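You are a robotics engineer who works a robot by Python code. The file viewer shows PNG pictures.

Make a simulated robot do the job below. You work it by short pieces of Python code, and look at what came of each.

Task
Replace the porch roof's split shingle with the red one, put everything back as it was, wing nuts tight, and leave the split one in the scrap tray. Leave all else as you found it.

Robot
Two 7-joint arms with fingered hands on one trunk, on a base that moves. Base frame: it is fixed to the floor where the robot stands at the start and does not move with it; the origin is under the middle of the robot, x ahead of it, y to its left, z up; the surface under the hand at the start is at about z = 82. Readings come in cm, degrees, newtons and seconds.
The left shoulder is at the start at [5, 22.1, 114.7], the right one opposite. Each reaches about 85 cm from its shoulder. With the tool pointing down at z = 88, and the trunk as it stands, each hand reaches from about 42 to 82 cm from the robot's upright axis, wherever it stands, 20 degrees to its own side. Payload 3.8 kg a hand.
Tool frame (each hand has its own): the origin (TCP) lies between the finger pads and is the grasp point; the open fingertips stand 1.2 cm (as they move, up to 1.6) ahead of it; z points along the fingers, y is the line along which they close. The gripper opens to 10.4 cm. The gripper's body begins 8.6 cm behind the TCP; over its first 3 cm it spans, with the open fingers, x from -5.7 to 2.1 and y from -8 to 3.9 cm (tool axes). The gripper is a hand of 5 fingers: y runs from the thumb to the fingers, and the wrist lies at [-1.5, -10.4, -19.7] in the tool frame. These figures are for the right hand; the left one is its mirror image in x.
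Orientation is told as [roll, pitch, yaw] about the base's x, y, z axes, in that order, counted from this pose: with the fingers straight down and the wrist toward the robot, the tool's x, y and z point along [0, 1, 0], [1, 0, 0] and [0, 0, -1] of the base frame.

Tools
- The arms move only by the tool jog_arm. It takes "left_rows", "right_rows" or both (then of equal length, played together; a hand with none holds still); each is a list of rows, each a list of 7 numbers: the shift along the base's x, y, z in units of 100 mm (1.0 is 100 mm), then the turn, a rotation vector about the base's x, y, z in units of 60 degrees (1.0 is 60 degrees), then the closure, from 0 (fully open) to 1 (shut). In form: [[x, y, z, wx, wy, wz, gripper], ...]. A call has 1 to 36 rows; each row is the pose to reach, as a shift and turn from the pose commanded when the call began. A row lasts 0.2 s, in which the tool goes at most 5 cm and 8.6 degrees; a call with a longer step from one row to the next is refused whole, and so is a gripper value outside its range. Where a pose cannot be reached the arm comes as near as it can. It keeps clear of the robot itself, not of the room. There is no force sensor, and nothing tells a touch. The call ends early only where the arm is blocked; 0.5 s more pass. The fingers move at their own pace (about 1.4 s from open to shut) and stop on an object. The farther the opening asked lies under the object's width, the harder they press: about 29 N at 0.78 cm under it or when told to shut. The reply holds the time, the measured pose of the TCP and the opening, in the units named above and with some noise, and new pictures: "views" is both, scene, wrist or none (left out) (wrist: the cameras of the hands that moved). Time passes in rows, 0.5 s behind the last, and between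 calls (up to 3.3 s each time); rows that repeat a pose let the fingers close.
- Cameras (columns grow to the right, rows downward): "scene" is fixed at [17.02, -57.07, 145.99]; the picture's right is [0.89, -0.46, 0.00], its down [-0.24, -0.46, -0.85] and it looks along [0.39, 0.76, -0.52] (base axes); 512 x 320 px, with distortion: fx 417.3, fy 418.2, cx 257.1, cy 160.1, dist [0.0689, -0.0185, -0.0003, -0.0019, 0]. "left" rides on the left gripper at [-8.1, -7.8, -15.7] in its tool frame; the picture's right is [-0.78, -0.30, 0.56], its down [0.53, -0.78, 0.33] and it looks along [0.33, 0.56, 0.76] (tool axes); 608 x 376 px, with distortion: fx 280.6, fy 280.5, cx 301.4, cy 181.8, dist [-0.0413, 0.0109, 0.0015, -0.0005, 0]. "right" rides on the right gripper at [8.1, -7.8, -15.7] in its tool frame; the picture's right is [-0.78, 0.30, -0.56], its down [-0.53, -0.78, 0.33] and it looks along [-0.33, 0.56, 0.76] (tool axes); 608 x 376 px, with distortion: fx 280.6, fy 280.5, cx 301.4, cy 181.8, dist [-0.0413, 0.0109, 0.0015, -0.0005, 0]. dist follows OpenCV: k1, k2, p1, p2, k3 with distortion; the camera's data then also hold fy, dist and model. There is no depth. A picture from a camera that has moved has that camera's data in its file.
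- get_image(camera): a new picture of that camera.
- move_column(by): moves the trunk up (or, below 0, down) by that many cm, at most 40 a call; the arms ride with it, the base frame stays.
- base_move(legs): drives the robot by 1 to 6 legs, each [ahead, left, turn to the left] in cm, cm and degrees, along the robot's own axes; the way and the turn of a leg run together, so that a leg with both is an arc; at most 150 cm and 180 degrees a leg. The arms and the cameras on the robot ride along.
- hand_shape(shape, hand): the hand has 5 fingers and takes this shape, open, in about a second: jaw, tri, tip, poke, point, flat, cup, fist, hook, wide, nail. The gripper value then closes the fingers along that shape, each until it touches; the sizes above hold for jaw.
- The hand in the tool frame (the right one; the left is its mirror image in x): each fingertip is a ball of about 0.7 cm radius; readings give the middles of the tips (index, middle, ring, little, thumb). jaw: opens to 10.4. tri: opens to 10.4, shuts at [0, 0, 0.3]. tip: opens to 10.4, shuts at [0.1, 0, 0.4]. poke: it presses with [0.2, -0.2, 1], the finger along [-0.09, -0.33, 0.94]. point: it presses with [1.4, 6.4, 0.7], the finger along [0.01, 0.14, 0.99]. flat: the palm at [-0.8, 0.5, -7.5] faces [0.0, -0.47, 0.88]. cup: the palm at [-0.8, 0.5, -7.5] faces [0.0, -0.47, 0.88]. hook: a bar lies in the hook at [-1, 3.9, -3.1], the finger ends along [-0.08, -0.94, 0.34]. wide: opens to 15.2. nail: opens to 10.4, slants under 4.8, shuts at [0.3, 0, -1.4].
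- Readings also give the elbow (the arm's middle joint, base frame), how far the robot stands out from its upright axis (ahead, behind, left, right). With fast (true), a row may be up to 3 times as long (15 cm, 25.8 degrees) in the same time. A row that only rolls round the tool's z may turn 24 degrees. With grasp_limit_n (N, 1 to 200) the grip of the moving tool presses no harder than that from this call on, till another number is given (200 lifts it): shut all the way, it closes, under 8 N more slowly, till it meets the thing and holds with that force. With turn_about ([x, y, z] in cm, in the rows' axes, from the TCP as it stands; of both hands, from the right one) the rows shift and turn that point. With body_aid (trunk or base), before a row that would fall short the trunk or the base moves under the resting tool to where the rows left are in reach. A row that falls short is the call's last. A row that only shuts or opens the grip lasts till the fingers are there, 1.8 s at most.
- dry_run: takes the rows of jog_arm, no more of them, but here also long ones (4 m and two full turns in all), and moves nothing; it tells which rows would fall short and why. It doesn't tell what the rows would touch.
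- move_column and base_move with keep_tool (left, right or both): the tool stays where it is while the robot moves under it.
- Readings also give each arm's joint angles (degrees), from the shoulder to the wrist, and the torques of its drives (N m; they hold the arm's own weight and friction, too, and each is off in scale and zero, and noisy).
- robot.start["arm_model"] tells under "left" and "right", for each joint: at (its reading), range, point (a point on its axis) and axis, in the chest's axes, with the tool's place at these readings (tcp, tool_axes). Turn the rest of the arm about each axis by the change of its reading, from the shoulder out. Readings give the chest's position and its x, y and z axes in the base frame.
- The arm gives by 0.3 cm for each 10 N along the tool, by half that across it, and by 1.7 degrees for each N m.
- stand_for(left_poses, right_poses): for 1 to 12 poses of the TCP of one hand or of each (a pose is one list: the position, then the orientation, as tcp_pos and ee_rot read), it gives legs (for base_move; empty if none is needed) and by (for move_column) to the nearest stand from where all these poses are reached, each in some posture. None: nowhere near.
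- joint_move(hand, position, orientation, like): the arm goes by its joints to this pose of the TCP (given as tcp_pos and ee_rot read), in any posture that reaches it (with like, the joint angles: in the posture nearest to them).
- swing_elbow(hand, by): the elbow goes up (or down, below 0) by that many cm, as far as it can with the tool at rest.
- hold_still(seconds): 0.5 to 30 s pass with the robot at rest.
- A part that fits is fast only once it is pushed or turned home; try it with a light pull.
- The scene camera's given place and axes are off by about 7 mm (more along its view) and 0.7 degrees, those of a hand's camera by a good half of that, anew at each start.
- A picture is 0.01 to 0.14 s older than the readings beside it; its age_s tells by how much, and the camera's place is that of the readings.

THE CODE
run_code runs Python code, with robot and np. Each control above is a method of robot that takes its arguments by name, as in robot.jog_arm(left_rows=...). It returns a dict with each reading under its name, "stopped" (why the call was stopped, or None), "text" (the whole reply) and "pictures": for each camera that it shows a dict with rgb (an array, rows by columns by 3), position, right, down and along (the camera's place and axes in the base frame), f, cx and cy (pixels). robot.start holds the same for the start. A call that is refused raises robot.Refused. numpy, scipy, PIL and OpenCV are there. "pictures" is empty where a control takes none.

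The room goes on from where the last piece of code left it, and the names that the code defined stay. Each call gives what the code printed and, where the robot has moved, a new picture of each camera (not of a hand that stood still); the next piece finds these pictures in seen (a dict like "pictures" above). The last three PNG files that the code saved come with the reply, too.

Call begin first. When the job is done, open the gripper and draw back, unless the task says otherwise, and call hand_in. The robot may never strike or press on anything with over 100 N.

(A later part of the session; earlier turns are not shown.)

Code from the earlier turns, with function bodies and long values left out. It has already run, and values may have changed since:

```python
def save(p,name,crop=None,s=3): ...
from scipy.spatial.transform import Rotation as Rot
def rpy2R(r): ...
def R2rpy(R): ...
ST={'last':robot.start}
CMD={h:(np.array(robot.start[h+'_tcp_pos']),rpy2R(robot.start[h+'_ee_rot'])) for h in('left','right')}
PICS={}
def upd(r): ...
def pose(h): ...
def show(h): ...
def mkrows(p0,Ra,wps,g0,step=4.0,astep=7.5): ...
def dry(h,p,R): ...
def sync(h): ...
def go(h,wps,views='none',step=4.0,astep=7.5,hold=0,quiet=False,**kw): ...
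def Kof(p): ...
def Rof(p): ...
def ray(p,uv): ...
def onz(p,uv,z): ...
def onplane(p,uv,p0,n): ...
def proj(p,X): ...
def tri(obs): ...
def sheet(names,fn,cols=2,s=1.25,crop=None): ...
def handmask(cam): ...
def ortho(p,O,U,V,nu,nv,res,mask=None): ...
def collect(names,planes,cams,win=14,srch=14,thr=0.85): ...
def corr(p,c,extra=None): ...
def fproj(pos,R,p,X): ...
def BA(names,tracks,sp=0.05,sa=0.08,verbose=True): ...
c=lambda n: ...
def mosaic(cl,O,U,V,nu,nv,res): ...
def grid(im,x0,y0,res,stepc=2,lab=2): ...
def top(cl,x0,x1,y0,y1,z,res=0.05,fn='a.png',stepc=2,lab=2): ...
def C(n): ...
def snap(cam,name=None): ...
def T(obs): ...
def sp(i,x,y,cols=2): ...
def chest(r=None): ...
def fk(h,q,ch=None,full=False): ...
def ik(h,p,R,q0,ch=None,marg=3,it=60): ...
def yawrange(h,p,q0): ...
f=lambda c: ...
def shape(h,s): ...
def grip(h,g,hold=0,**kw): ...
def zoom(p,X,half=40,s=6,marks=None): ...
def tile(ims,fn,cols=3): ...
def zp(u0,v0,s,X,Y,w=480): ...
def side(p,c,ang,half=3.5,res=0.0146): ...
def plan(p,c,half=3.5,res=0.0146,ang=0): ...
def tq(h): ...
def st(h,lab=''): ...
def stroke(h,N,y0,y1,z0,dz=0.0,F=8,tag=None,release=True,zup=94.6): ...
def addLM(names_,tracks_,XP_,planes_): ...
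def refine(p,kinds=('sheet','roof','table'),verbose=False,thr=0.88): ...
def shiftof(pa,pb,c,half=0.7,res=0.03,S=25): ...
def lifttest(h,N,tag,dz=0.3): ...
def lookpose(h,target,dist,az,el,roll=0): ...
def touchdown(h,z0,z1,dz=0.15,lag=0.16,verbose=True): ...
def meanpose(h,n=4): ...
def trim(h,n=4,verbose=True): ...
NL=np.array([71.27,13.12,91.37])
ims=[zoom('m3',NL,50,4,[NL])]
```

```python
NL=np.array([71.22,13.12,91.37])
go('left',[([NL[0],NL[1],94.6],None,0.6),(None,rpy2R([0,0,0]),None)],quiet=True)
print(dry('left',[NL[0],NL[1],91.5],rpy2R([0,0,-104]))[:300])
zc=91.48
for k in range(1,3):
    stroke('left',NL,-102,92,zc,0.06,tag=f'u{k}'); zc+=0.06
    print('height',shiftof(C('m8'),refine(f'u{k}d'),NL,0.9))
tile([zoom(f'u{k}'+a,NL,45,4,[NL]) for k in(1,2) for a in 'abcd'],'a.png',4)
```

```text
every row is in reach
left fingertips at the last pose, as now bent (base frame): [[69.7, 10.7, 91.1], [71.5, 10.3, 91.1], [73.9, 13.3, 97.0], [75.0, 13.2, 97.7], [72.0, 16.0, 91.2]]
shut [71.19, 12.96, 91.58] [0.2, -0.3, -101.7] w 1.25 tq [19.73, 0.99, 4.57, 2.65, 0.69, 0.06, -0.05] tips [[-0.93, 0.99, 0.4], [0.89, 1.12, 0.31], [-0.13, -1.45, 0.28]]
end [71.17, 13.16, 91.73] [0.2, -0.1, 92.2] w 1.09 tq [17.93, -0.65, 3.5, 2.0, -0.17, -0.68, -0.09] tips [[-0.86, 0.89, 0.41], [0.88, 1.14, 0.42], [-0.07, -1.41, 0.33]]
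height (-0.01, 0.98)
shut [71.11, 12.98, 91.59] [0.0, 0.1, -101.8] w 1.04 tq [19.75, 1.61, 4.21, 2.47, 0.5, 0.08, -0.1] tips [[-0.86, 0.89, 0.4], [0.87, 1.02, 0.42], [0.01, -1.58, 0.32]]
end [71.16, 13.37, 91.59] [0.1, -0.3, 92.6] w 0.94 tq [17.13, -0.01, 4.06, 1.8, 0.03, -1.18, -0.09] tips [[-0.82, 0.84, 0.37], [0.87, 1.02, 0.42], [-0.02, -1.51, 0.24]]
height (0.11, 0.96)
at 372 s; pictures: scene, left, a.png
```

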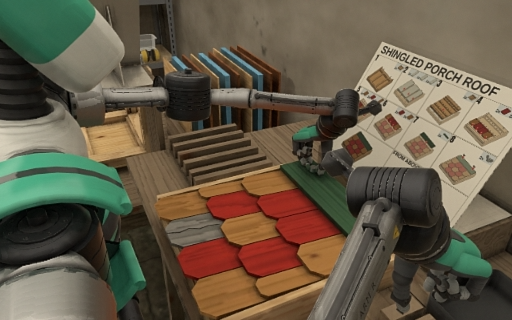

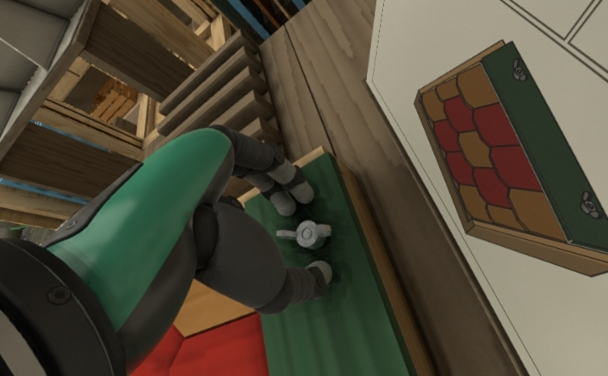

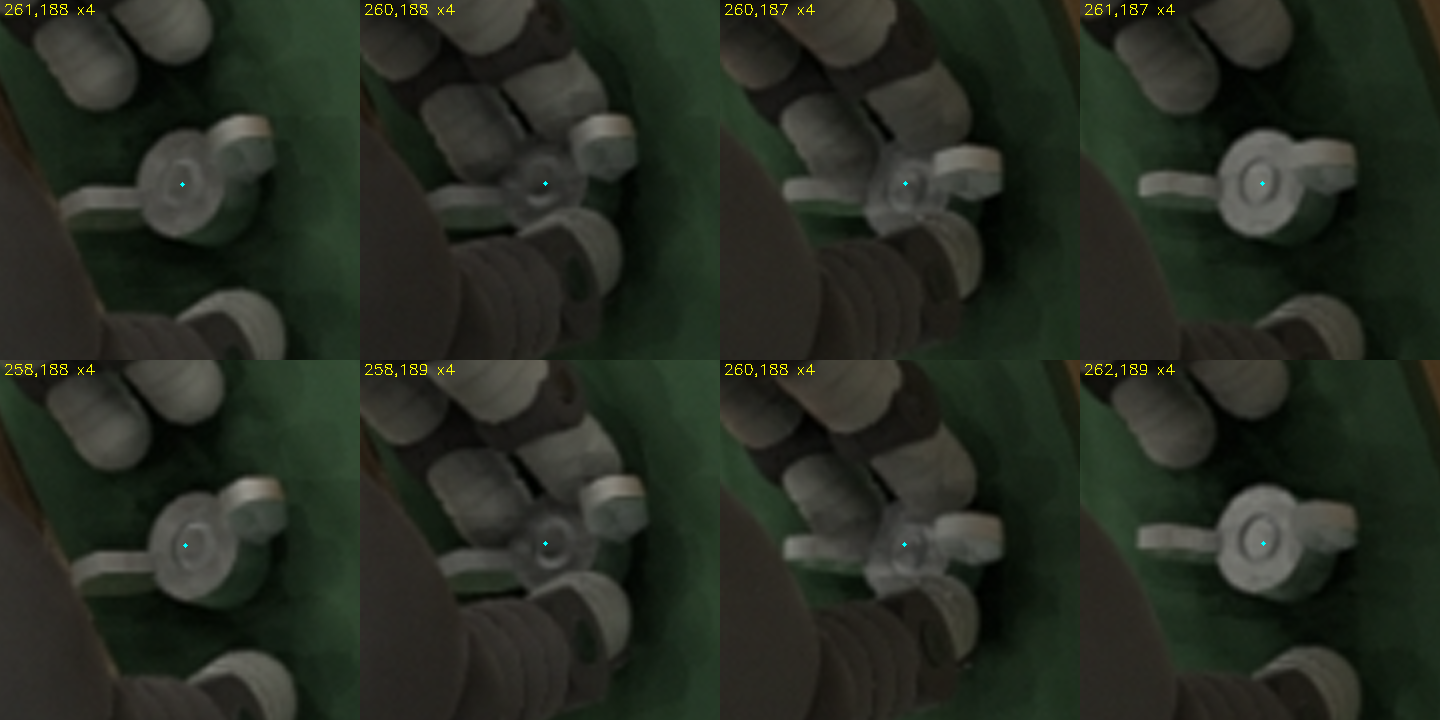

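```python
for k in range(3,11):
    stroke('left',NL,-102,92,zc,0.06,release=False); zc+=0.055
    if k>=5:
        s,p=lifttest('left',NL,f'u{k}')
        if s>0.15: print('free');break
        go('left',(p,None,None),quiet=True)
    grip('left',0.6,hold=1); snap('left',f'u{k}d')
    hh=shiftof(C('u2d'),refine(f'u{k}d'),NL,0.9);print('height',hh)
    if hh[1]<0.7: break
tile([zoom(f'u{k}'+a,NL,50,5,[NL]) for a in 'ce'],'a.png',2)
```

```text
shut [71.07, 13.01, 91.74] [0.2, -0.4, -101.5] w 0.82 tq [19.16, 2.93, 3.72, 2.12, 0.11, -0.05, -0.15] tips [[-1.05, 0.78, 0.36], [0.9, 1.08, 0.5], [0.02, -1.53, 0.29]]
end [71.24, 13.25, 91.74] [0.2, -0.5, 92.6] w 0.95 tq [17.97, -0.79, 3.69, 1.76, -0.19, -0.83, -0.13] tips [[-1.01, 0.7, 0.39], [0.9, 1.08, 0.5], [-0.1, -1.57, 0.13]]
height (0.03, 0.98)
shut [71.1, 13.02, 91.6] [0.0, -0.2, -102.0] w 0.95 tq [19.47, 1.93, 3.79, 2.54, 0.57, 0.08, -0.07] tips [[-0.97, 0.97, 0.42], [0.7, 1.01, 0.44], [0.03, -1.51, 0.27]]
end [71.13, 13.14, 91.82] [0.2, -0.1, 92.3] w 0.91 tq [19.45, -0.59, 3.81, 1.86, -0.49, -0.4, -0.01] tips [[-0.83, 0.85, 0.39], [0.7, 1.01, 0.44], [-0.02, -1.45, 0.33]]
height (0.12, 0.94)
shut [71.24, 13.16, 91.7] [0.3, -0.2, -101.6] w 0.88 tq [18.84, -0.42, 4.06, 3.22, 1.01, 0.04, -0.08] tips [[-0.92, 1.12, 0.42], [0.89, 1.14, 0.35], [0.01, -1.43, 0.31]]
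end [71.22, 13.09, 91.8] [0.4, -0.1, 92.0] w 0.89 tq [18.38, 0.41, 3.41, 1.62, -0.45, -0.47, -0.1] tips [[-0.75, 0.99, 0.33], [0.89, 1.14, 0.35], [0.01, -1.43, 0.31]]
lift [71.15, 13.1, 91.94] [0.4, -0.1, 91.9] w 0.9 tq [19.83, -0.08, 4.31, 1.7, -0.69, -1.13, -0.04] tips [[-0.96, 1.03, 0.34], [0.89, 1.14, 0.35], [0.01, -1.43, 0.31]]
u5 nut rise in lift test (0.06, 0.99) hand rise 0.14
height (0.15, 0.91)
shut [71.33, 13.13, 91.98] [0.2, -0.2, -101.6] w 0.82 tq [19.5, 0.81, 4.04, 2.49, 0.71, 0.05, -0.1] tips [[-0.86, 1.03, 0.53], [0.86, 1.25, 0.42], [0.08, -1.44, 0.32]]
end [71.32, 13.1, 92.01] [0.1, -0.1, 92.1] w 0.74 tq [16.93, 0.66, 3.5, 1.31, -0.4, -1.19, -0.1] tips [[-0.82, 1.02, 0.45], [0.85, 1.07, 0.24], [0.08, -1.44, 0.32]]
lift [71.21, 13.11, 92.09] [0.2, -0.1, 92.1] w 0.74 tq [19.89, 0.93, 3.8, 1.94, -0.69, -1.23, -0.07] tips [[-0.82, 1.02, 0.45], [0.85, 1.07, 0.24], [0.08, -1.44, 0.32]]
u6 nut rise in lift test (0.0, 0.99) hand rise 0.08
height (0.25, 0.84)
shut [71.13, 13.03, 91.9] [0.0, -0.2, -101.6] w 1.35 tq [18.84, 1.11, 4.05, 2.53, 0.68, -0.19, -0.08] tips [[-0.93, 1.07, 0.34], [0.87, 1.07, 0.46], [-0.01, -1.46, 0.27]]
end [71.21, 13.15, 91.86] [0.6, 0.0, 92.3] w 1.25 tq [18.24, -1.39, 3.5, 2.0, -0.03, -0.9, -0.15] tips [[-0.93, 1.07, 0.34], [0.87, 1.07, 0.46], [-0.04, -1.45, 0.14]]
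lift [71.21, 13.16, 92.06] [0.6, 0.0, 92.3] w 1.21 tq [20.29, -1.16, 4.35, 2.43, -0.36, -1.02, -0.24] tips [[-0.93, 1.07, 0.34], [0.87, 1.07, 0.46], [-0.04, -1.45, 0.14]]
u7 nut rise in lift test (0.03, 0.99) hand rise 0.2
height (0.31, 0.82)
shut [71.04, 13.04, 91.95] [0.1, -0.3, -101.6] w 1.23 tq [19.04, 1.8, 4.1, 2.89, 0.64, 0.07, -0.1] tips [[-0.84, 0.94, 0.42], [0.96, 1.16, 0.33], [0.04, -1.49, 0.3]]
end [71.12, 13.12, 92.02] [0.3, 0.2, 92.2] w 1.13 tq [19.28, 0.15, 4.21, 1.55, -0.61, -0.5, -0.07] tips [[-0.84, 0.94, 0.42], [0.81, 0.97, 0.29], [-0.02, -1.44, 0.21]]
lift [71.1, 13.04, 92.33] [0.3, 0.2, 92.0] w 1.13 tq [19.11, 0.75, 4.05, 2.08, -0.68, -0.41, -0.07] tips [[-0.84, 0.94, 0.42], [0.81, 0.97, 0.29], [-0.02, -1.44, 0.21]]
u8 nut rise in lift test (0.26, 0.99) hand rise 0.31
free
at 476 s; pictures: scene, left, a.png
```

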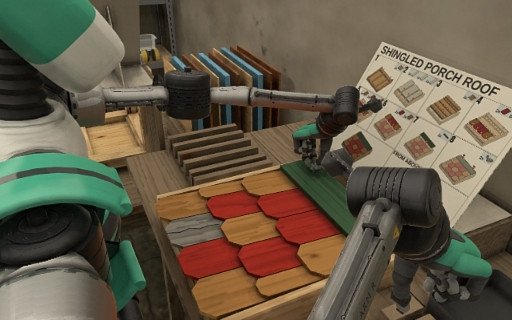

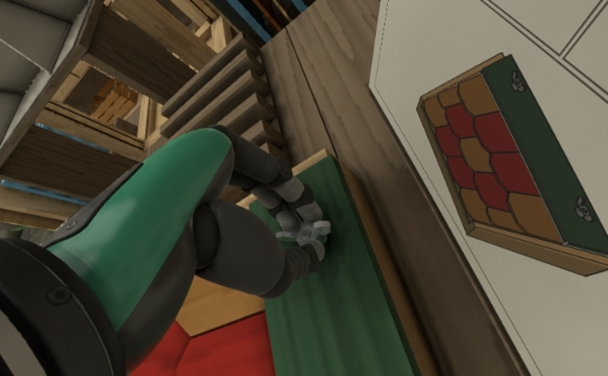

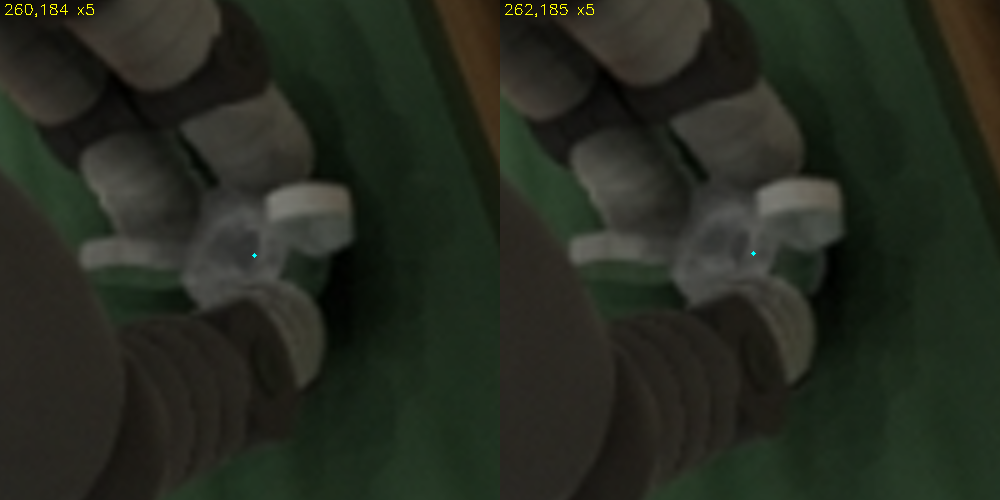

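```python
p,R=CMD['left']
go('left',(p+[0,0,1.2],None,None),step=0.3,quiet=True); st('left')
go('left',([69,13.1,98],None,None),step=1.5,quiet=True)
go('left',([58,24,104],rpy2R([0,0,0]),None),quiet=True); st('left'); snap('left','v1')
go('left',([46,42,103],rpy2R([0,0,10]),None),quiet=True); st('left'); snap('left','v2')
cl=[C(n) for n in ['left0','l1','r4','r10','v1','v2','g3','scene0']]
top(cl,26,96,18,66,82.2,0.065,'a.png')
top(cl,26,96,18,66,88.5,0.065,'b.png')
```

```text
[71.1, 13.03, 93.52] [0.3, 0.2, 92.0] w 1.13 tq [18.89, -0.11, 3.66, 1.28, -0.71, -0.48, -0.1] tips [[-0.84, 0.94, 0.42], [0.9, 1.01, 0.34], [-0.01, -1.39, 0.17]]
 [57.9, 23.94, 104.06] [0.0, 0.0, -0.1] w 1.13 tq [9.76, -1.94, 6.89, -1.19, -0.59, 0.43, -0.08] tips [[-0.84, 0.94, 0.42], [0.9, 1.01, 0.34], [-0.01, -1.39, 0.17]]
 [45.84, 41.97, 103.17] [0.2, 0.1, 10.1] w 1.13 tq [2.7, -5.41, 6.28, 0.58, -0.48, 0.51, 0.01] tips [[-0.84, 0.94, 0.42], [0.9, 1.01, 0.34], [-0.01, -1.39, 0.17]]
at 484 s; pictures: scene, left, a.png, b.png
```

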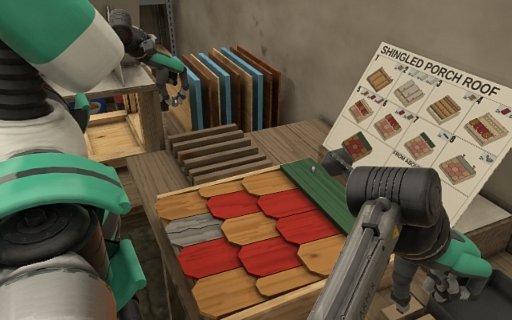

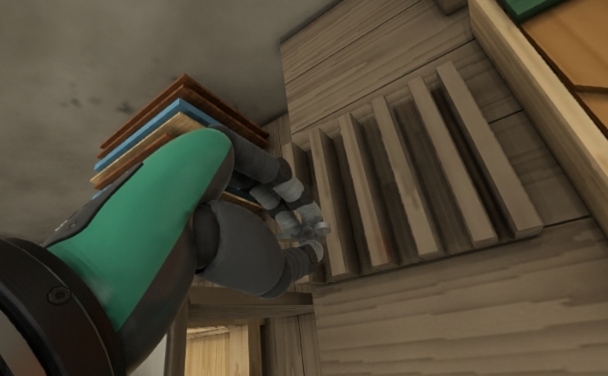

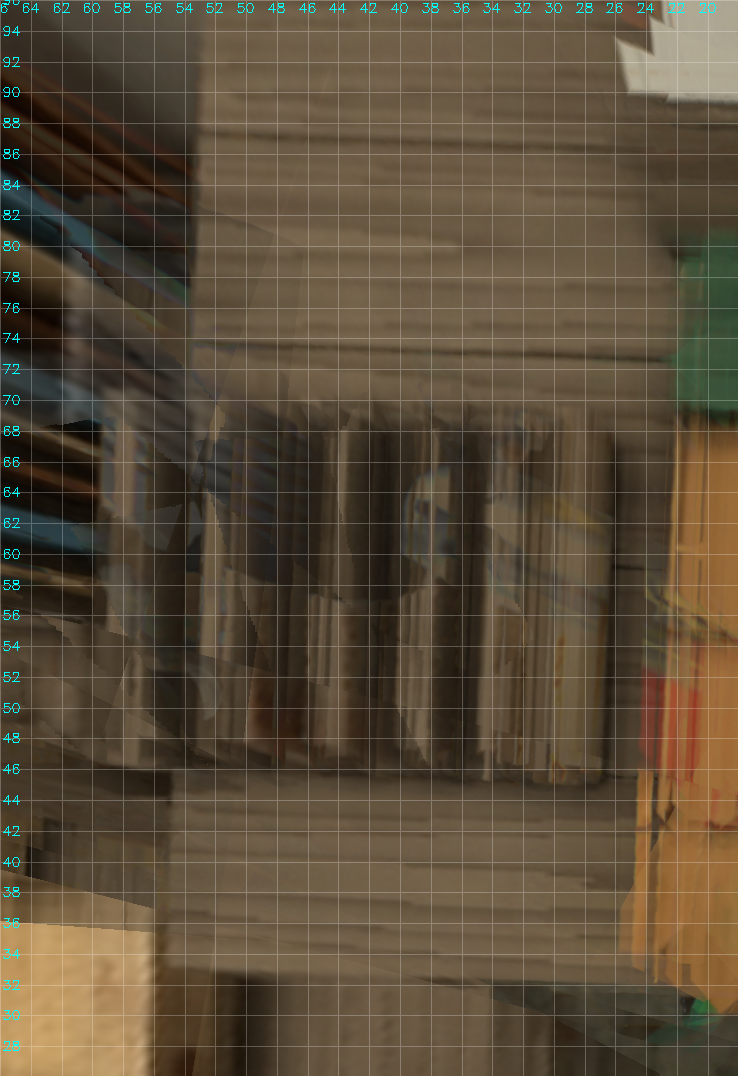

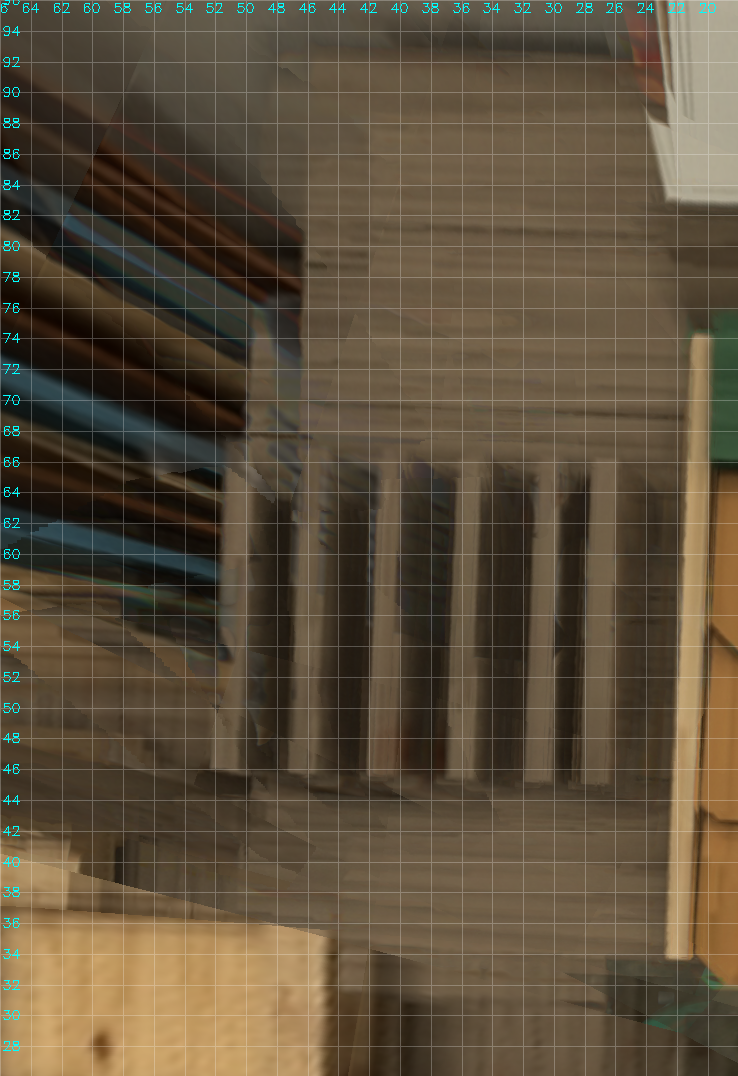

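```python
PL=np.array([38.5,43.0])
print(dry('left',[PL[0],PL[1],83.2],rpy2R([0,0,15]))[:300])
go('left',[([PL[0],PL[1],99],rpy2R([0,0,15]),None),([PL[0],PL[1],86],None,None)],step=3)
go('left',([PL[0],PL[1],84.0],None,None),step=0.7,quiet=True); st('left')
zt=touchdown('left',83.7,82.9);print(zt)
snap('left','v3')
```

```text
every row is in reach
left fingertips at the last pose, as now bent (base frame): [[39.8, 42.4, 82.7], [39.3, 44.1, 82.8], [37.5, 45.3, 89.6], [37.1, 46.4, 90.1], [37.2, 42.6, 82.9]]
left t 484.8 [39.48, 43.12, 99.54] [0.1, 0.2, 14.5] w 1.13 q [126.3, 132.5, -100.9, 143.7, 71.0, -78.8, 25.4] elb [-1.33, 45.87, 107.32]
   err [ 0.98  0.12 13.54] [ 0.   0.2 -0.5]
left t 486.0 [39.34, 43.18, 97.52] [0.1, 0.1, 14.5] w 1.13 q [125.0, 134.1, -103.4, 144.0, 68.6, -75.8, 25.0] elb [-1.86, 45.13, 106.64]
   err [ 0.84  0.18 13.52] [ 0.1  0.1 -0.5]
 [39.34, 43.18, 97.52] [0.1, 0.1, 14.5] w 1.13 tq [-0.57, -3.49, 5.54, 1.74, -0.33, 0.66, -0.02] tips [[-0.84, 0.94, 0.42], [0.9, 1.01, 0.34], [-0.01, -1.39, 0.17]]
left t 486.7 [39.44, 43.07, 97.2] [0.1, 0.1, 14.5] w 1.13 q [124.7, 134.2, -103.9, 144.0, 68.2, -75.2, 25.0] elb [-2.21, 44.73, 106.68]
   err [ 0.94  0.07 13.5 ] [ 0.1  0.1 -0.5]
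83.7 13.5 [-0.38 -3.43  5.13  1.97 -0.32  0.54 -0.02]
left t 487.3 [39.31, 43.06, 97.15] [0.1, 0.1, 14.5] w 1.13 q [124.6, 134.3, -104.1, 144.0, 67.9, -75.0, 25.0] elb [-2.21, 44.73, 106.68]
   err [ 0.81  0.06 13.6 ] [ 0.1  0.1 -0.5]
83.55 13.6 [-0.55 -3.32  5.52  1.82 -0.38  0.6  -0.07]
83.55
at 487 s; pictures: scene, left
```

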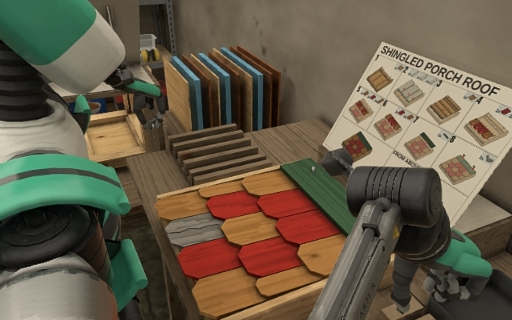

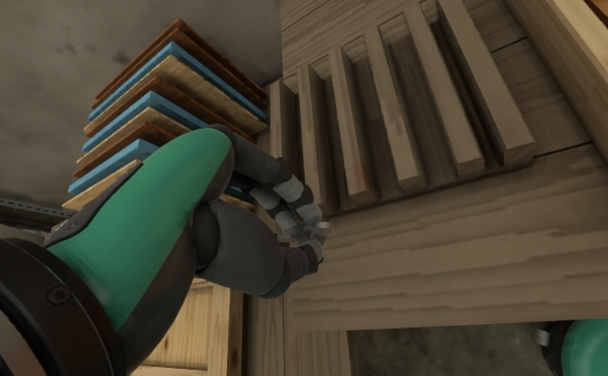

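```python
_go=go
class Short(Exception): pass
def go(h,wps,tol=0.9,**kw):
    r=_go(h,wps,**kw)
    p,R=pose(h);pc,Rc=CMD[h]
    ea=np.degrees(np.linalg.norm(Rot.from_matrix(R@Rc.T).as_rotvec()))
    if r.get('stopped') or np.linalg.norm(p-pc)>tol or ea>3 or 'short' in r['text']:
        print([l for l in r['text'].split('\n') if 'short' in l or 'stop' in l or 'block' in l]); sync(h); raise Short(h)
    return r
sync('left')
PL=np.array([38.8,47.0])
go('left',([PL[0],PL[1],97],rpy2R([0,0,10]),None))
go('left',([PL[0],PL[1],86],None,None),step=3); trim('left',1)
go('left',([PL[0],PL[1],84.0],None,None),step=0.7,quiet=True); st('left')
zt=touchdown('left',83.7,82.9);print(zt)
snap('left','v3')
```

```text
left t 488.0 [38.85, 46.94, 96.91] [-0.1, -0.2, 9.9] w 1.13 q [125.3, 136.7, -102.6, 136.7, 74.5, -72.6, 10.5] elb [-3.16, 44.34, 106.17]
   err [ 0.05 -0.06 -0.09] [-0.1 -0.2 -0.1]
left t 489.3 [38.79, 47.05, 85.95] [-0.1, -0.2, 10.0] w 1.13 q [110.3, 135.4, -116.8, 133.4, 62.1, -47.4, 15.1] elb [-4.19, 44.42, 110.09]
   err [-0.01  0.05 -0.05] [-0.1 -0.2 -0. ]
trim left [ 0.01  0.04 -0.01] [-0.06 -0.21 -0.  ] sd [0. 0. 0.]
 [38.76, 46.89, 84.0] [-0.1, -0.2, 10.0] w 1.13 tq [-0.39, -0.79, 5.98, 3.32, -0.27, 0.57, 0.01] tips [[-0.84, 0.94, 0.42], [0.9, 1.01, 0.34], [-0.01, -1.39, 0.17]]
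83.7 -0.15 [-0.24 -1.13  5.99  2.98 -0.2   0.69 -0.08]
83.55 -0.03 [-0.87 -1.66  5.9   2.66 -0.21  0.53  0.01]
83.4 0.08 [-0.71 -1.6   4.94  2.21 -0.2   0.44 -0.03]
83.25 0.18 [-1.4  -1.51  4.08  2.37 -0.1   0.32 -0.01]
83.24999999999999
at 493 s; pictures: scene, left
```

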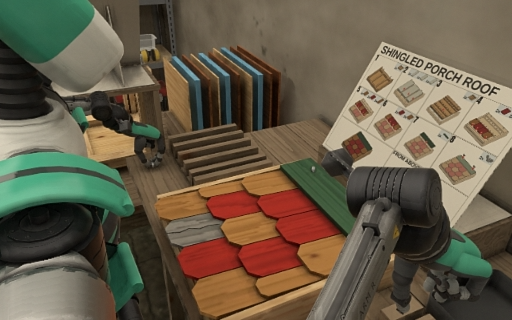

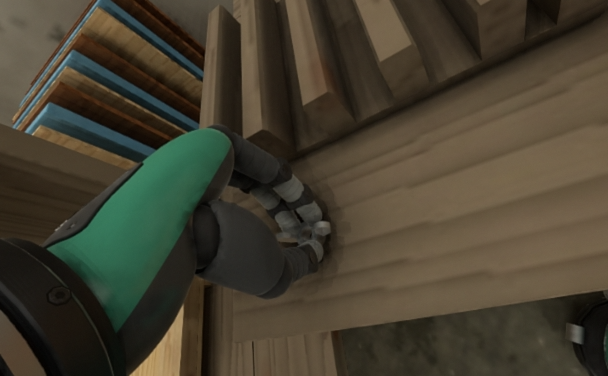

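```python
go('left',([PL[0],PL[1],83.4],None,None),quiet=True)
grip('left',0.8,hold=1); grip('left',0.62,hold=1); snap('left','v4'); st('left')
go('left',([PL[0],PL[1],88],None,None),step=1.5,quiet=True); snap('left','v5')
go('left',[([PL[0],PL[1],98],None,None),([55,35,104],rpy2R([0,0,0]),None)],quiet=True)
NP=np.array([PL[0],PL[1],83.2])
tile([zoom('v4',NP,60,4,[NP]),plan('v4',NP,2.5,5/480.),plan('v5',NP,2.5,5/480.)],'a.png',3)
cl=[C(n) for n in ['r3','r5','r7','r8','r11','l2','l3','l6','l9','l10']]
top(cl,60,78,-20,23,90.3,0.03,'b.png',1,2)
```

```text
[38.85, 46.91, 83.35] [-0.1, -0.2, 10.0] w 3.92 tq [-0.55, -1.32, 6.37, 2.97, -0.18, 0.65, -0.07] tips [[-0.84, 2.59, 0.44], [0.88, 2.62, 0.42], [-0.06, -2.75, 0.37]]
at 500 s; pictures: scene, left, a.png, b.png
```

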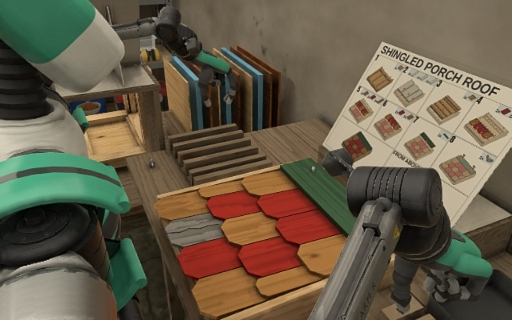

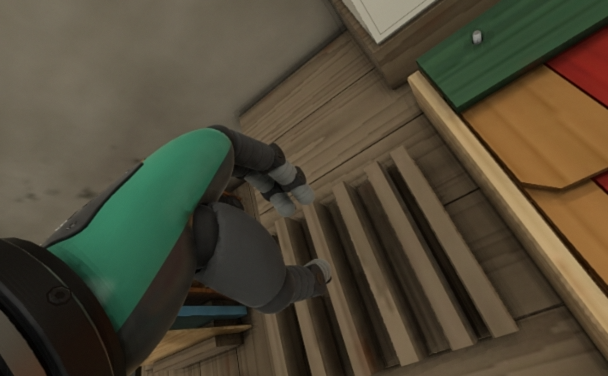

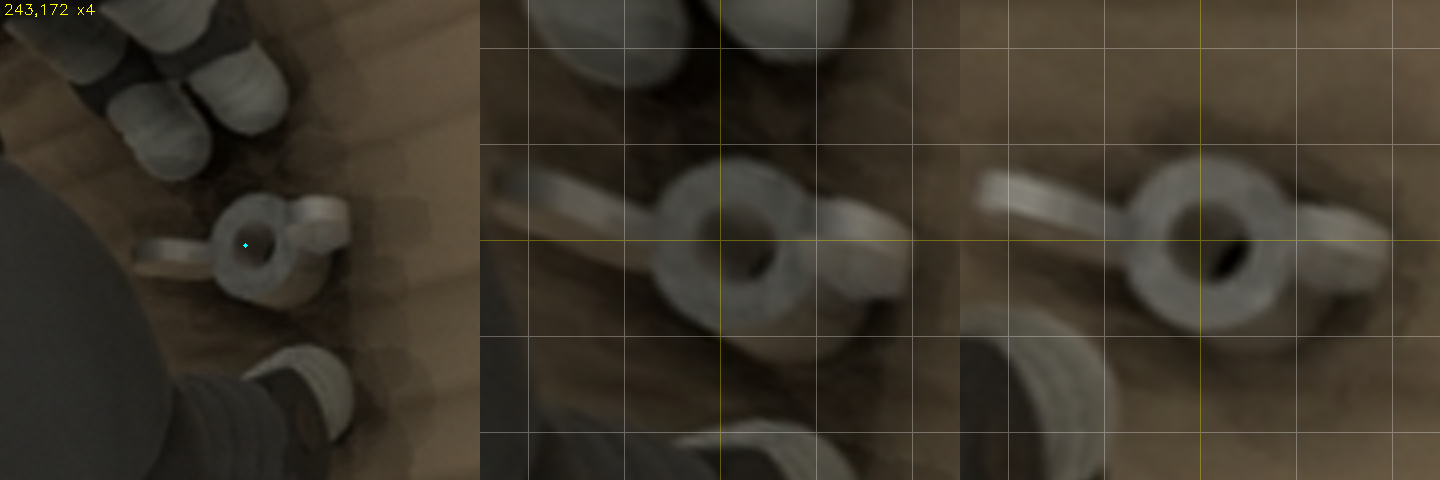

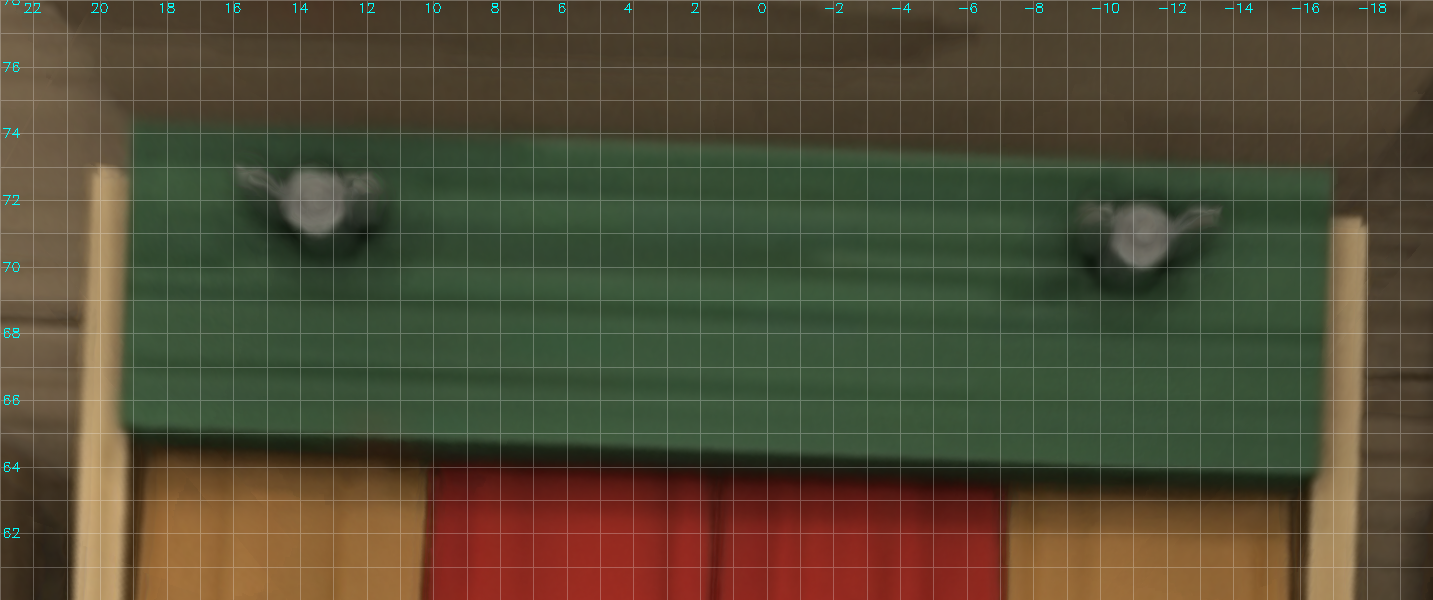

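```python
snap('left','v6')
save(PICS['v2'],'a.png',(60,40,330,260),4); save(PICS['r10'],'b.png',(0,0,270,150),4); save(PICS['s1'],'c.png',(130,30,300,170),6)
```

```text
at 500 s; pictures: a.png, b.png, c.png
```

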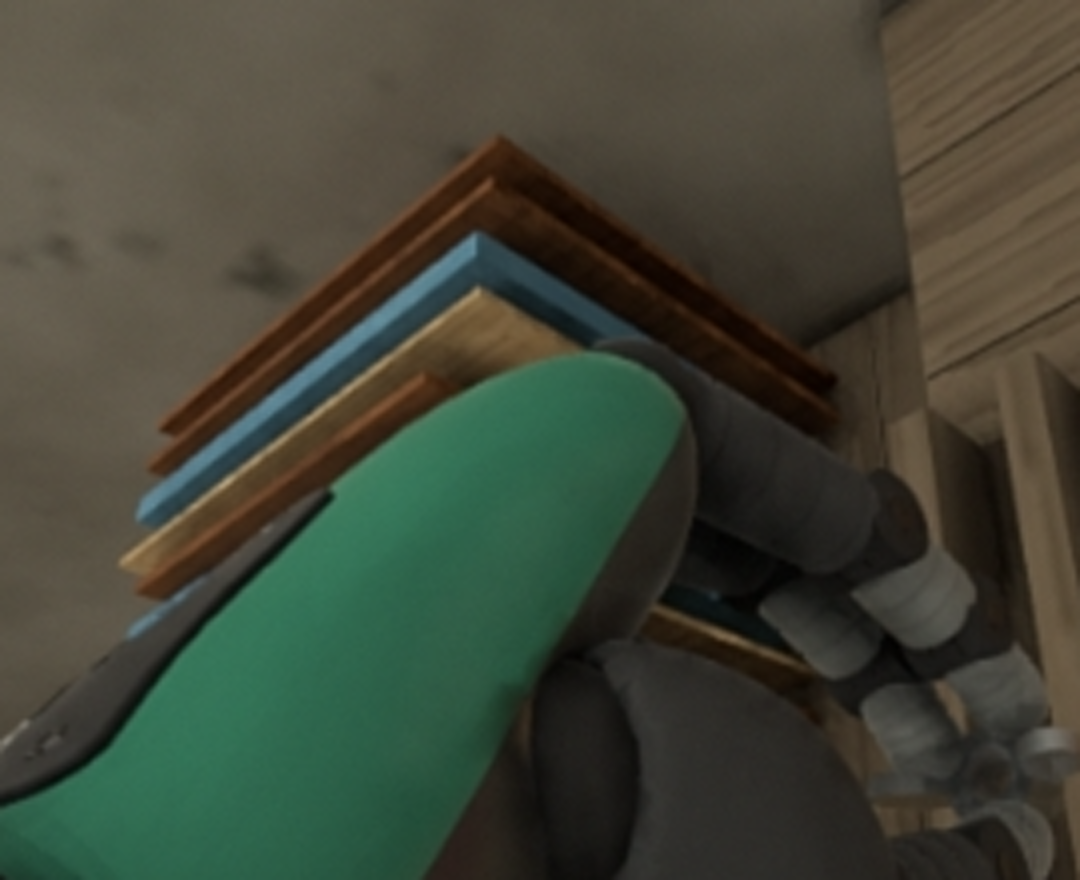

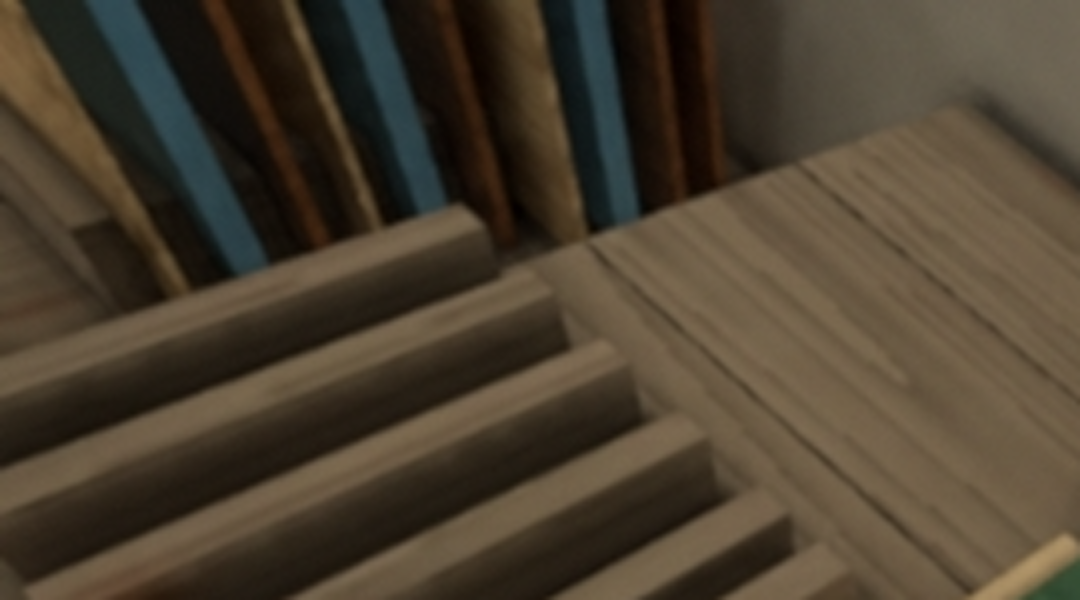

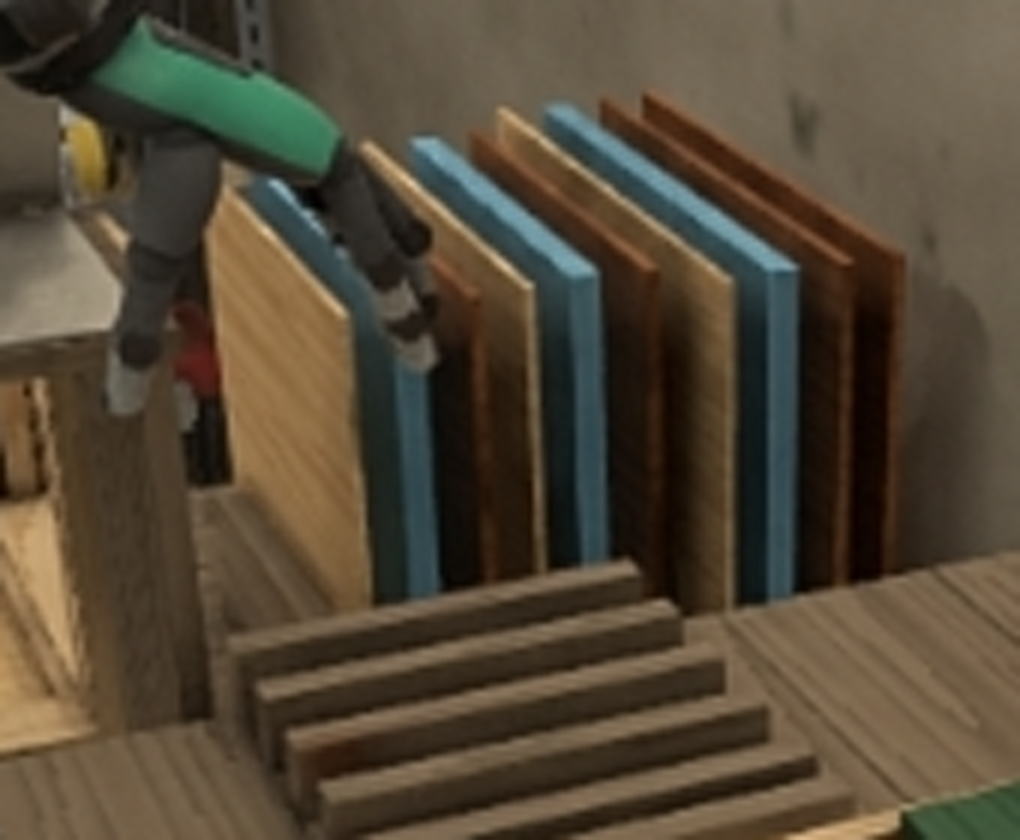

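```python
print('board corner',T([('v2',(60+480/4,40+240/4)),('s1',(130+785/6,30+268/6))]))
print('board corner2',T([('v2',(60+500/4,40+137/4)),('s1',(130+900/6,30+255/6))]))
print('shelf corner',onz(C('s1'),(130+130/6,30+322/6),100),onz(C('s1'),(130+130/6,30+322/6),90))
for P in([76,43,83.4],[74,43,83.4],[62,43,89.5]):
    q,e=ik('left',P,rpy2R([0,0,-2]),ST['last']['left_joint angles']);print(P,q.round(),round(e,2))
q,e=ik('left',[69.1,1.3,90.1],rpy2R([0,0,-2]),ST['last']['left_joint angles']);print(q.round(),round(e,2))
```

```text
board corner (array([88.58, 73.09, 93.46]), [0.14, 0.14])
board corner2 (array([96.31, 72.14, 93.4 ]), [0.13, 0.13])
shelf corner [ 46.01510379  64.58857985 100.        ] [52.28369156 91.19121482 90.        ]
[76, 43, 83.4] [ 86.  51. -96.  53.  93. -37.   0.] 0.01
[74, 43, 83.4] [ 88.  56. -98.  61.  90. -36.   5.] 0.0
[62, 43, 89.5] [ 95.  84. -98.  99.  76. -44.  20.] 0.01
[ 94.  23. -96.  87.  52. -67.  71.] 0.01
at 500 s; pictures: none, as the robot has not moved
```

```python
shape('left','wide'); grip('left',0.25)
CAPC=np.array([69.12,1.2,90.3])
go('left',([CAPC[0]-1,CAPC[1],100],rpy2R([0,0,-2.3]),None)); trim('left',1)
go('left',([CAPC[0],CAPC[1],93],rpy2R([0,0,-2.3]),None),step=2,hold=1); snap('left','c1'); st('left'); print(ST['last']['left_fingertips'])
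def tipsW(h):
    p,R=pose(h); return p+np.array(ST['last'][h+'_fingertips'])@R.T
print(tipsW('left').round(2))
top(refine('c1'),60,78,-16,20,90.3,0.03,'b.png',1,2);
```

```text
left t 505.5 [68.01, 0.96, 99.89] [-0.2, 0.3, -2.0] w 11.38 q [103.9, 24.2, -92.3, 89.2, 62.7, -74.6, 67.5] elb [41.31, 31.35, 119.23]
   err [-0.11 -0.24 -0.11] [-0.2  0.3  0.3]
trim left [-0.1  -0.26 -0.08] [0.01 0.3  0.1 ] sd [0. 0. 0.]
left t 507.4 [69.28, 1.52, 92.96] [0.2, -0.3, -2.5] w 11.38 q [97.1, 23.9, -95.3, 87.5, 55.4, -68.7, 69.3] elb [41.69, 31.34, 115.73]
   err [ 0.16  0.32 -0.04] [ 0.2 -0.3 -0.2]
 [69.28, 1.52, 92.96] [0.2, -0.3, -2.5] w 11.38 tq [16.92, 0.93, 7.56, 0.31, -0.83, 0.23, -0.03] tips [[-0.57, 6.41, 0.05], [1.06, 6.37, 0.1], [-0.01, -6.36, 0.0]]
[[-0.57, 6.41, 0.05], [1.06, 6.37, 0.1], [2.77, 6.44, -0.25], [4.26, 6.05, -2.19], [-0.01, -6.36, 0.0]]
[[75.66  0.67 92.94]
 [75.69  2.3  92.9 ]
 [75.83  4.01 93.25]
 [75.5   5.5  95.2 ]
 [62.93  1.79 92.93]]
at 507 s; pictures: scene, left, b.png
```

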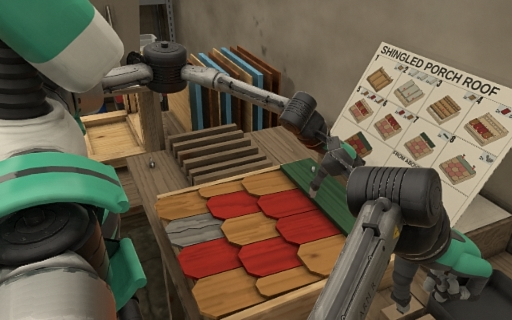

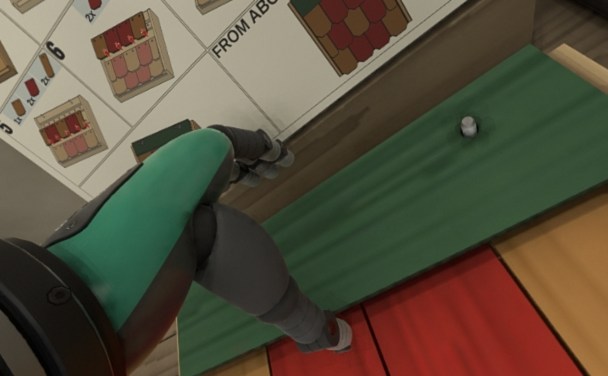

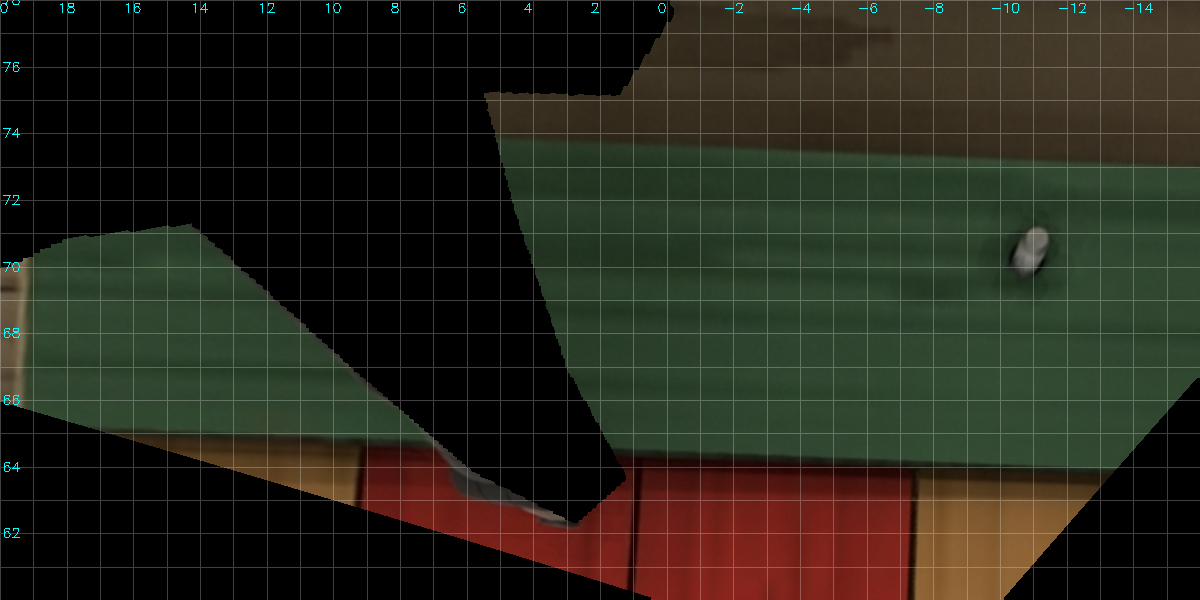

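```python
def goc(h,p,R=None,g=None,n=2,thr=0.09,**kw):
    R=CMD[h][1] if R is None else R; p=np.array(p,float)
    r=go(h,(p,R,g),quiet=True,**kw)
    for i in range(n):
        pm,Rm=pose(h)
        if np.abs(pm-p).max()<thr and np.degrees(np.linalg.norm(Rot.from_matrix(Rm@R.T).as_rotvec()))<0.45: break
        CMD[h]=(p+(pm-p)*0.7,Rot.from_rotvec(0.7*Rot.from_matrix(Rm@R.T).as_rotvec()).as_matrix()@R)
        r=go(h,(p,R,None),quiet=True)
    return r
goc('left',[CAPC[0],CAPC[1],91.0],rpy2R([0,0,-2.3]),step=1); st('left')
go('left',([CAPC[0],CAPC[1],90.2],None,None),step=0.5,quiet=True); st('left')
grip('left',0.6,hold=2,grasp_limit_n=15); st('left','shut'); print(ST['last']['left_fingertips']); snap('left','c2')
CAPG=pose('left')
go('left',([CAPC[0],CAPC[1],90.6],None,None),step=0.2,quiet=True); st('left'); snap('left','c3')
sheet(['c2','c3'],'a.png',s=1.3)
```

```text
[69.11, 1.03, 91.03] [0.0, 0.4, -1.9] w 11.38 tq [17.18, 0.33, 7.25, 0.11, -0.66, 0.11, -0.06] tips [[-0.57, 6.41, 0.05], [1.06, 6.37, 0.1], [-0.01, -6.36, 0.0]]
 [69.07, 1.09, 90.38] [0.1, 0.4, -1.9] w 11.38 tq [17.29, 1.59, 7.44, 0.68, -0.82, 0.18, -0.06] tips [[-0.57, 6.41, 0.05], [1.06, 6.37, 0.1], [-0.01, -6.36, 0.0]]
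shut [69.19, 1.0, 90.21] [-0.1, 0.6, -1.9] w 8.76 tq [15.49, 0.1, 6.57, 0.76, -0.25, 0.03, -0.09] tips [[-0.58, 4.77, 0.39], [1.02, 4.78, 0.35], [0.09, -5.51, 0.3]]
[[-0.58, 4.77, 0.39], [1.02, 4.78, 0.35], [2.78, 4.79, 0.0], [4.31, 4.41, -1.32], [0.09, -5.51, 0.3]]
 [69.24, 1.12, 90.27] [0.2, 0.0, -2.3] w 8.77 tq [18.67, 1.23, 8.39, 1.23, -0.78, 0.07, 0.02] tips [[-0.58, 4.77, 0.39], [1.02, 4.78, 0.35], [0.09, -5.51, 0.3]]
at 513 s; pictures: scene, left, a.png
```

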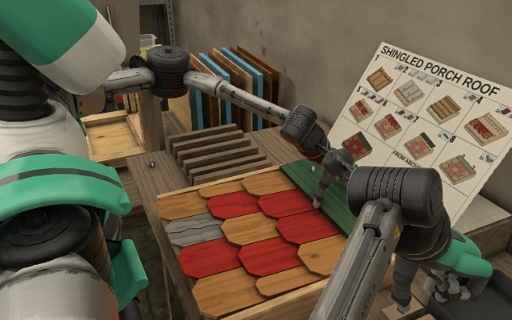

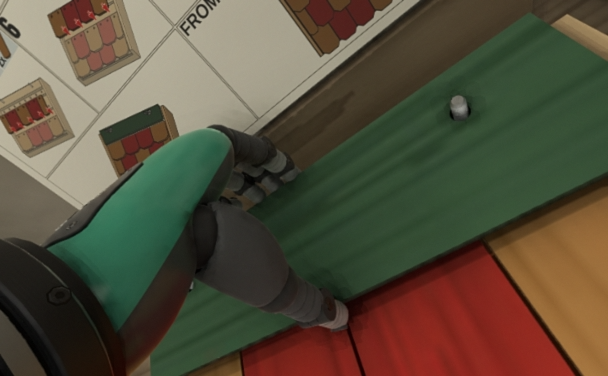

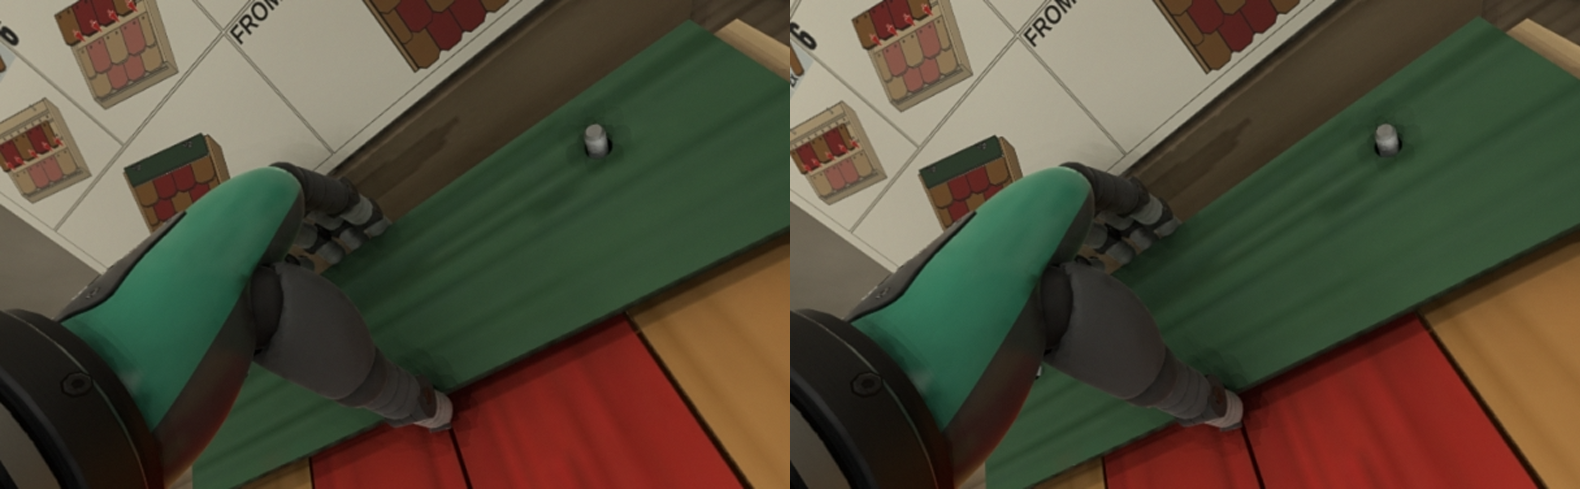

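```python
p=CMD['left'][0].copy(); p[0]+=0.2
for z in(90.6,90.9,91.3,91.8):
    p[2]=z; go('left',(p.copy(),None,None),step=0.2,quiet=True); st('left',z)
    if z-pose('left')[0][2]>0.5: break
snap('left','c4')
```

```text
90.6 [69.33, 1.12, 90.49] [0.1, 0.0, -2.1] w 8.79 tq [17.47, 1.21, 7.43, 0.3, -1.05, 0.21, 0.02] tips [[-0.58, 4.73, 0.43], [1.02, 4.78, 0.35], [0.01, -5.53, 0.39]]
90.9 [69.29, 1.03, 90.74] [0.1, 0.0, -2.1] w 8.79 tq [18.68, 0.44, 8.3, 0.48, -0.96, 0.16, -0.05] tips [[-0.58, 4.73, 0.43], [1.02, 4.78, 0.35], [0.01, -5.53, 0.39]]
91.3 [69.22, 1.11, 91.32] [0.1, 0.0, -2.1] w 8.79 tq [18.28, 1.04, 8.35, 0.22, -0.85, 0.24, -0.09] tips [[-0.58, 4.73, 0.43], [1.07, 4.72, 0.41], [0.01, -5.53, 0.39]]
91.8 [69.39, 1.15, 91.86] [0.1, 0.0, -2.1] w 8.79 tq [18.68, 0.22, 8.21, 0.27, -0.97, 0.28, -0.02] tips [[-0.58, 4.73, 0.43], [1.07, 4.72, 0.41], [0.01, -5.53, 0.39]]
at 517 s; pictures: scene, left
```

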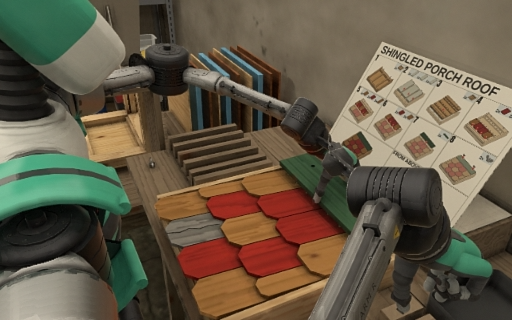

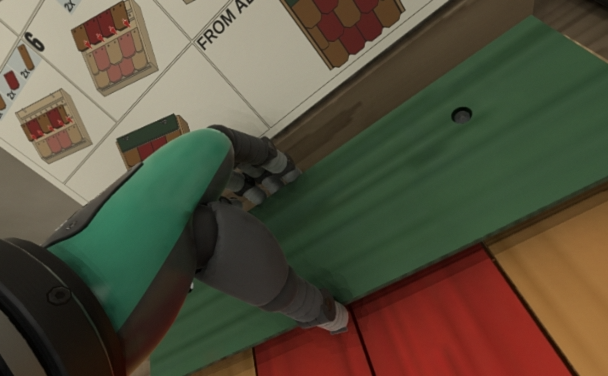

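```python
p=CMD['left'][0].copy()
go('left',([p[0],p[1],93],None,None),step=0.4,quiet=True); snap('left','c5')
go('left',([p[0]-1,p[1],96],None,None),step=1,quiet=True); st('left')
go('left',([68.3,44,96],None,None),step=2.5,quiet=True); st('left')
go('left',([76.5,44,92],None,None),step=2,quiet=True); st('left'); snap('left','c6')
```

```text
[68.17, 0.98, 95.96] [0.1, 0.0, -2.1] w 8.78 tq [17.62, 1.12, 8.26, 0.06, -0.89, 0.22, -0.08] tips [[-0.64, 4.6, 0.4], [1.07, 4.72, 0.41], [0.01, -5.53, 0.39]]
 [68.35, 43.79, 95.86] [0.0, 0.0, -2.1] w 8.79 tq [14.09, 0.41, 8.63, 0.8, -0.2, 0.9, 0.0] tips [[-0.52, 4.65, 0.52], [1.07, 4.72, 0.41], [-0.12, -5.57, 0.37]]
 [76.32, 43.94, 91.99] [0.0, 0.0, -2.1] w 7.23 tq [15.51, 0.88, 6.46, 0.56, 0.0, 0.71, -0.08] tips [[-0.65, 3.28, 0.36], [1.08, 3.83, 0.26], [0.0, -3.38, 0.66]]
at 525 s; pictures: scene, left
```

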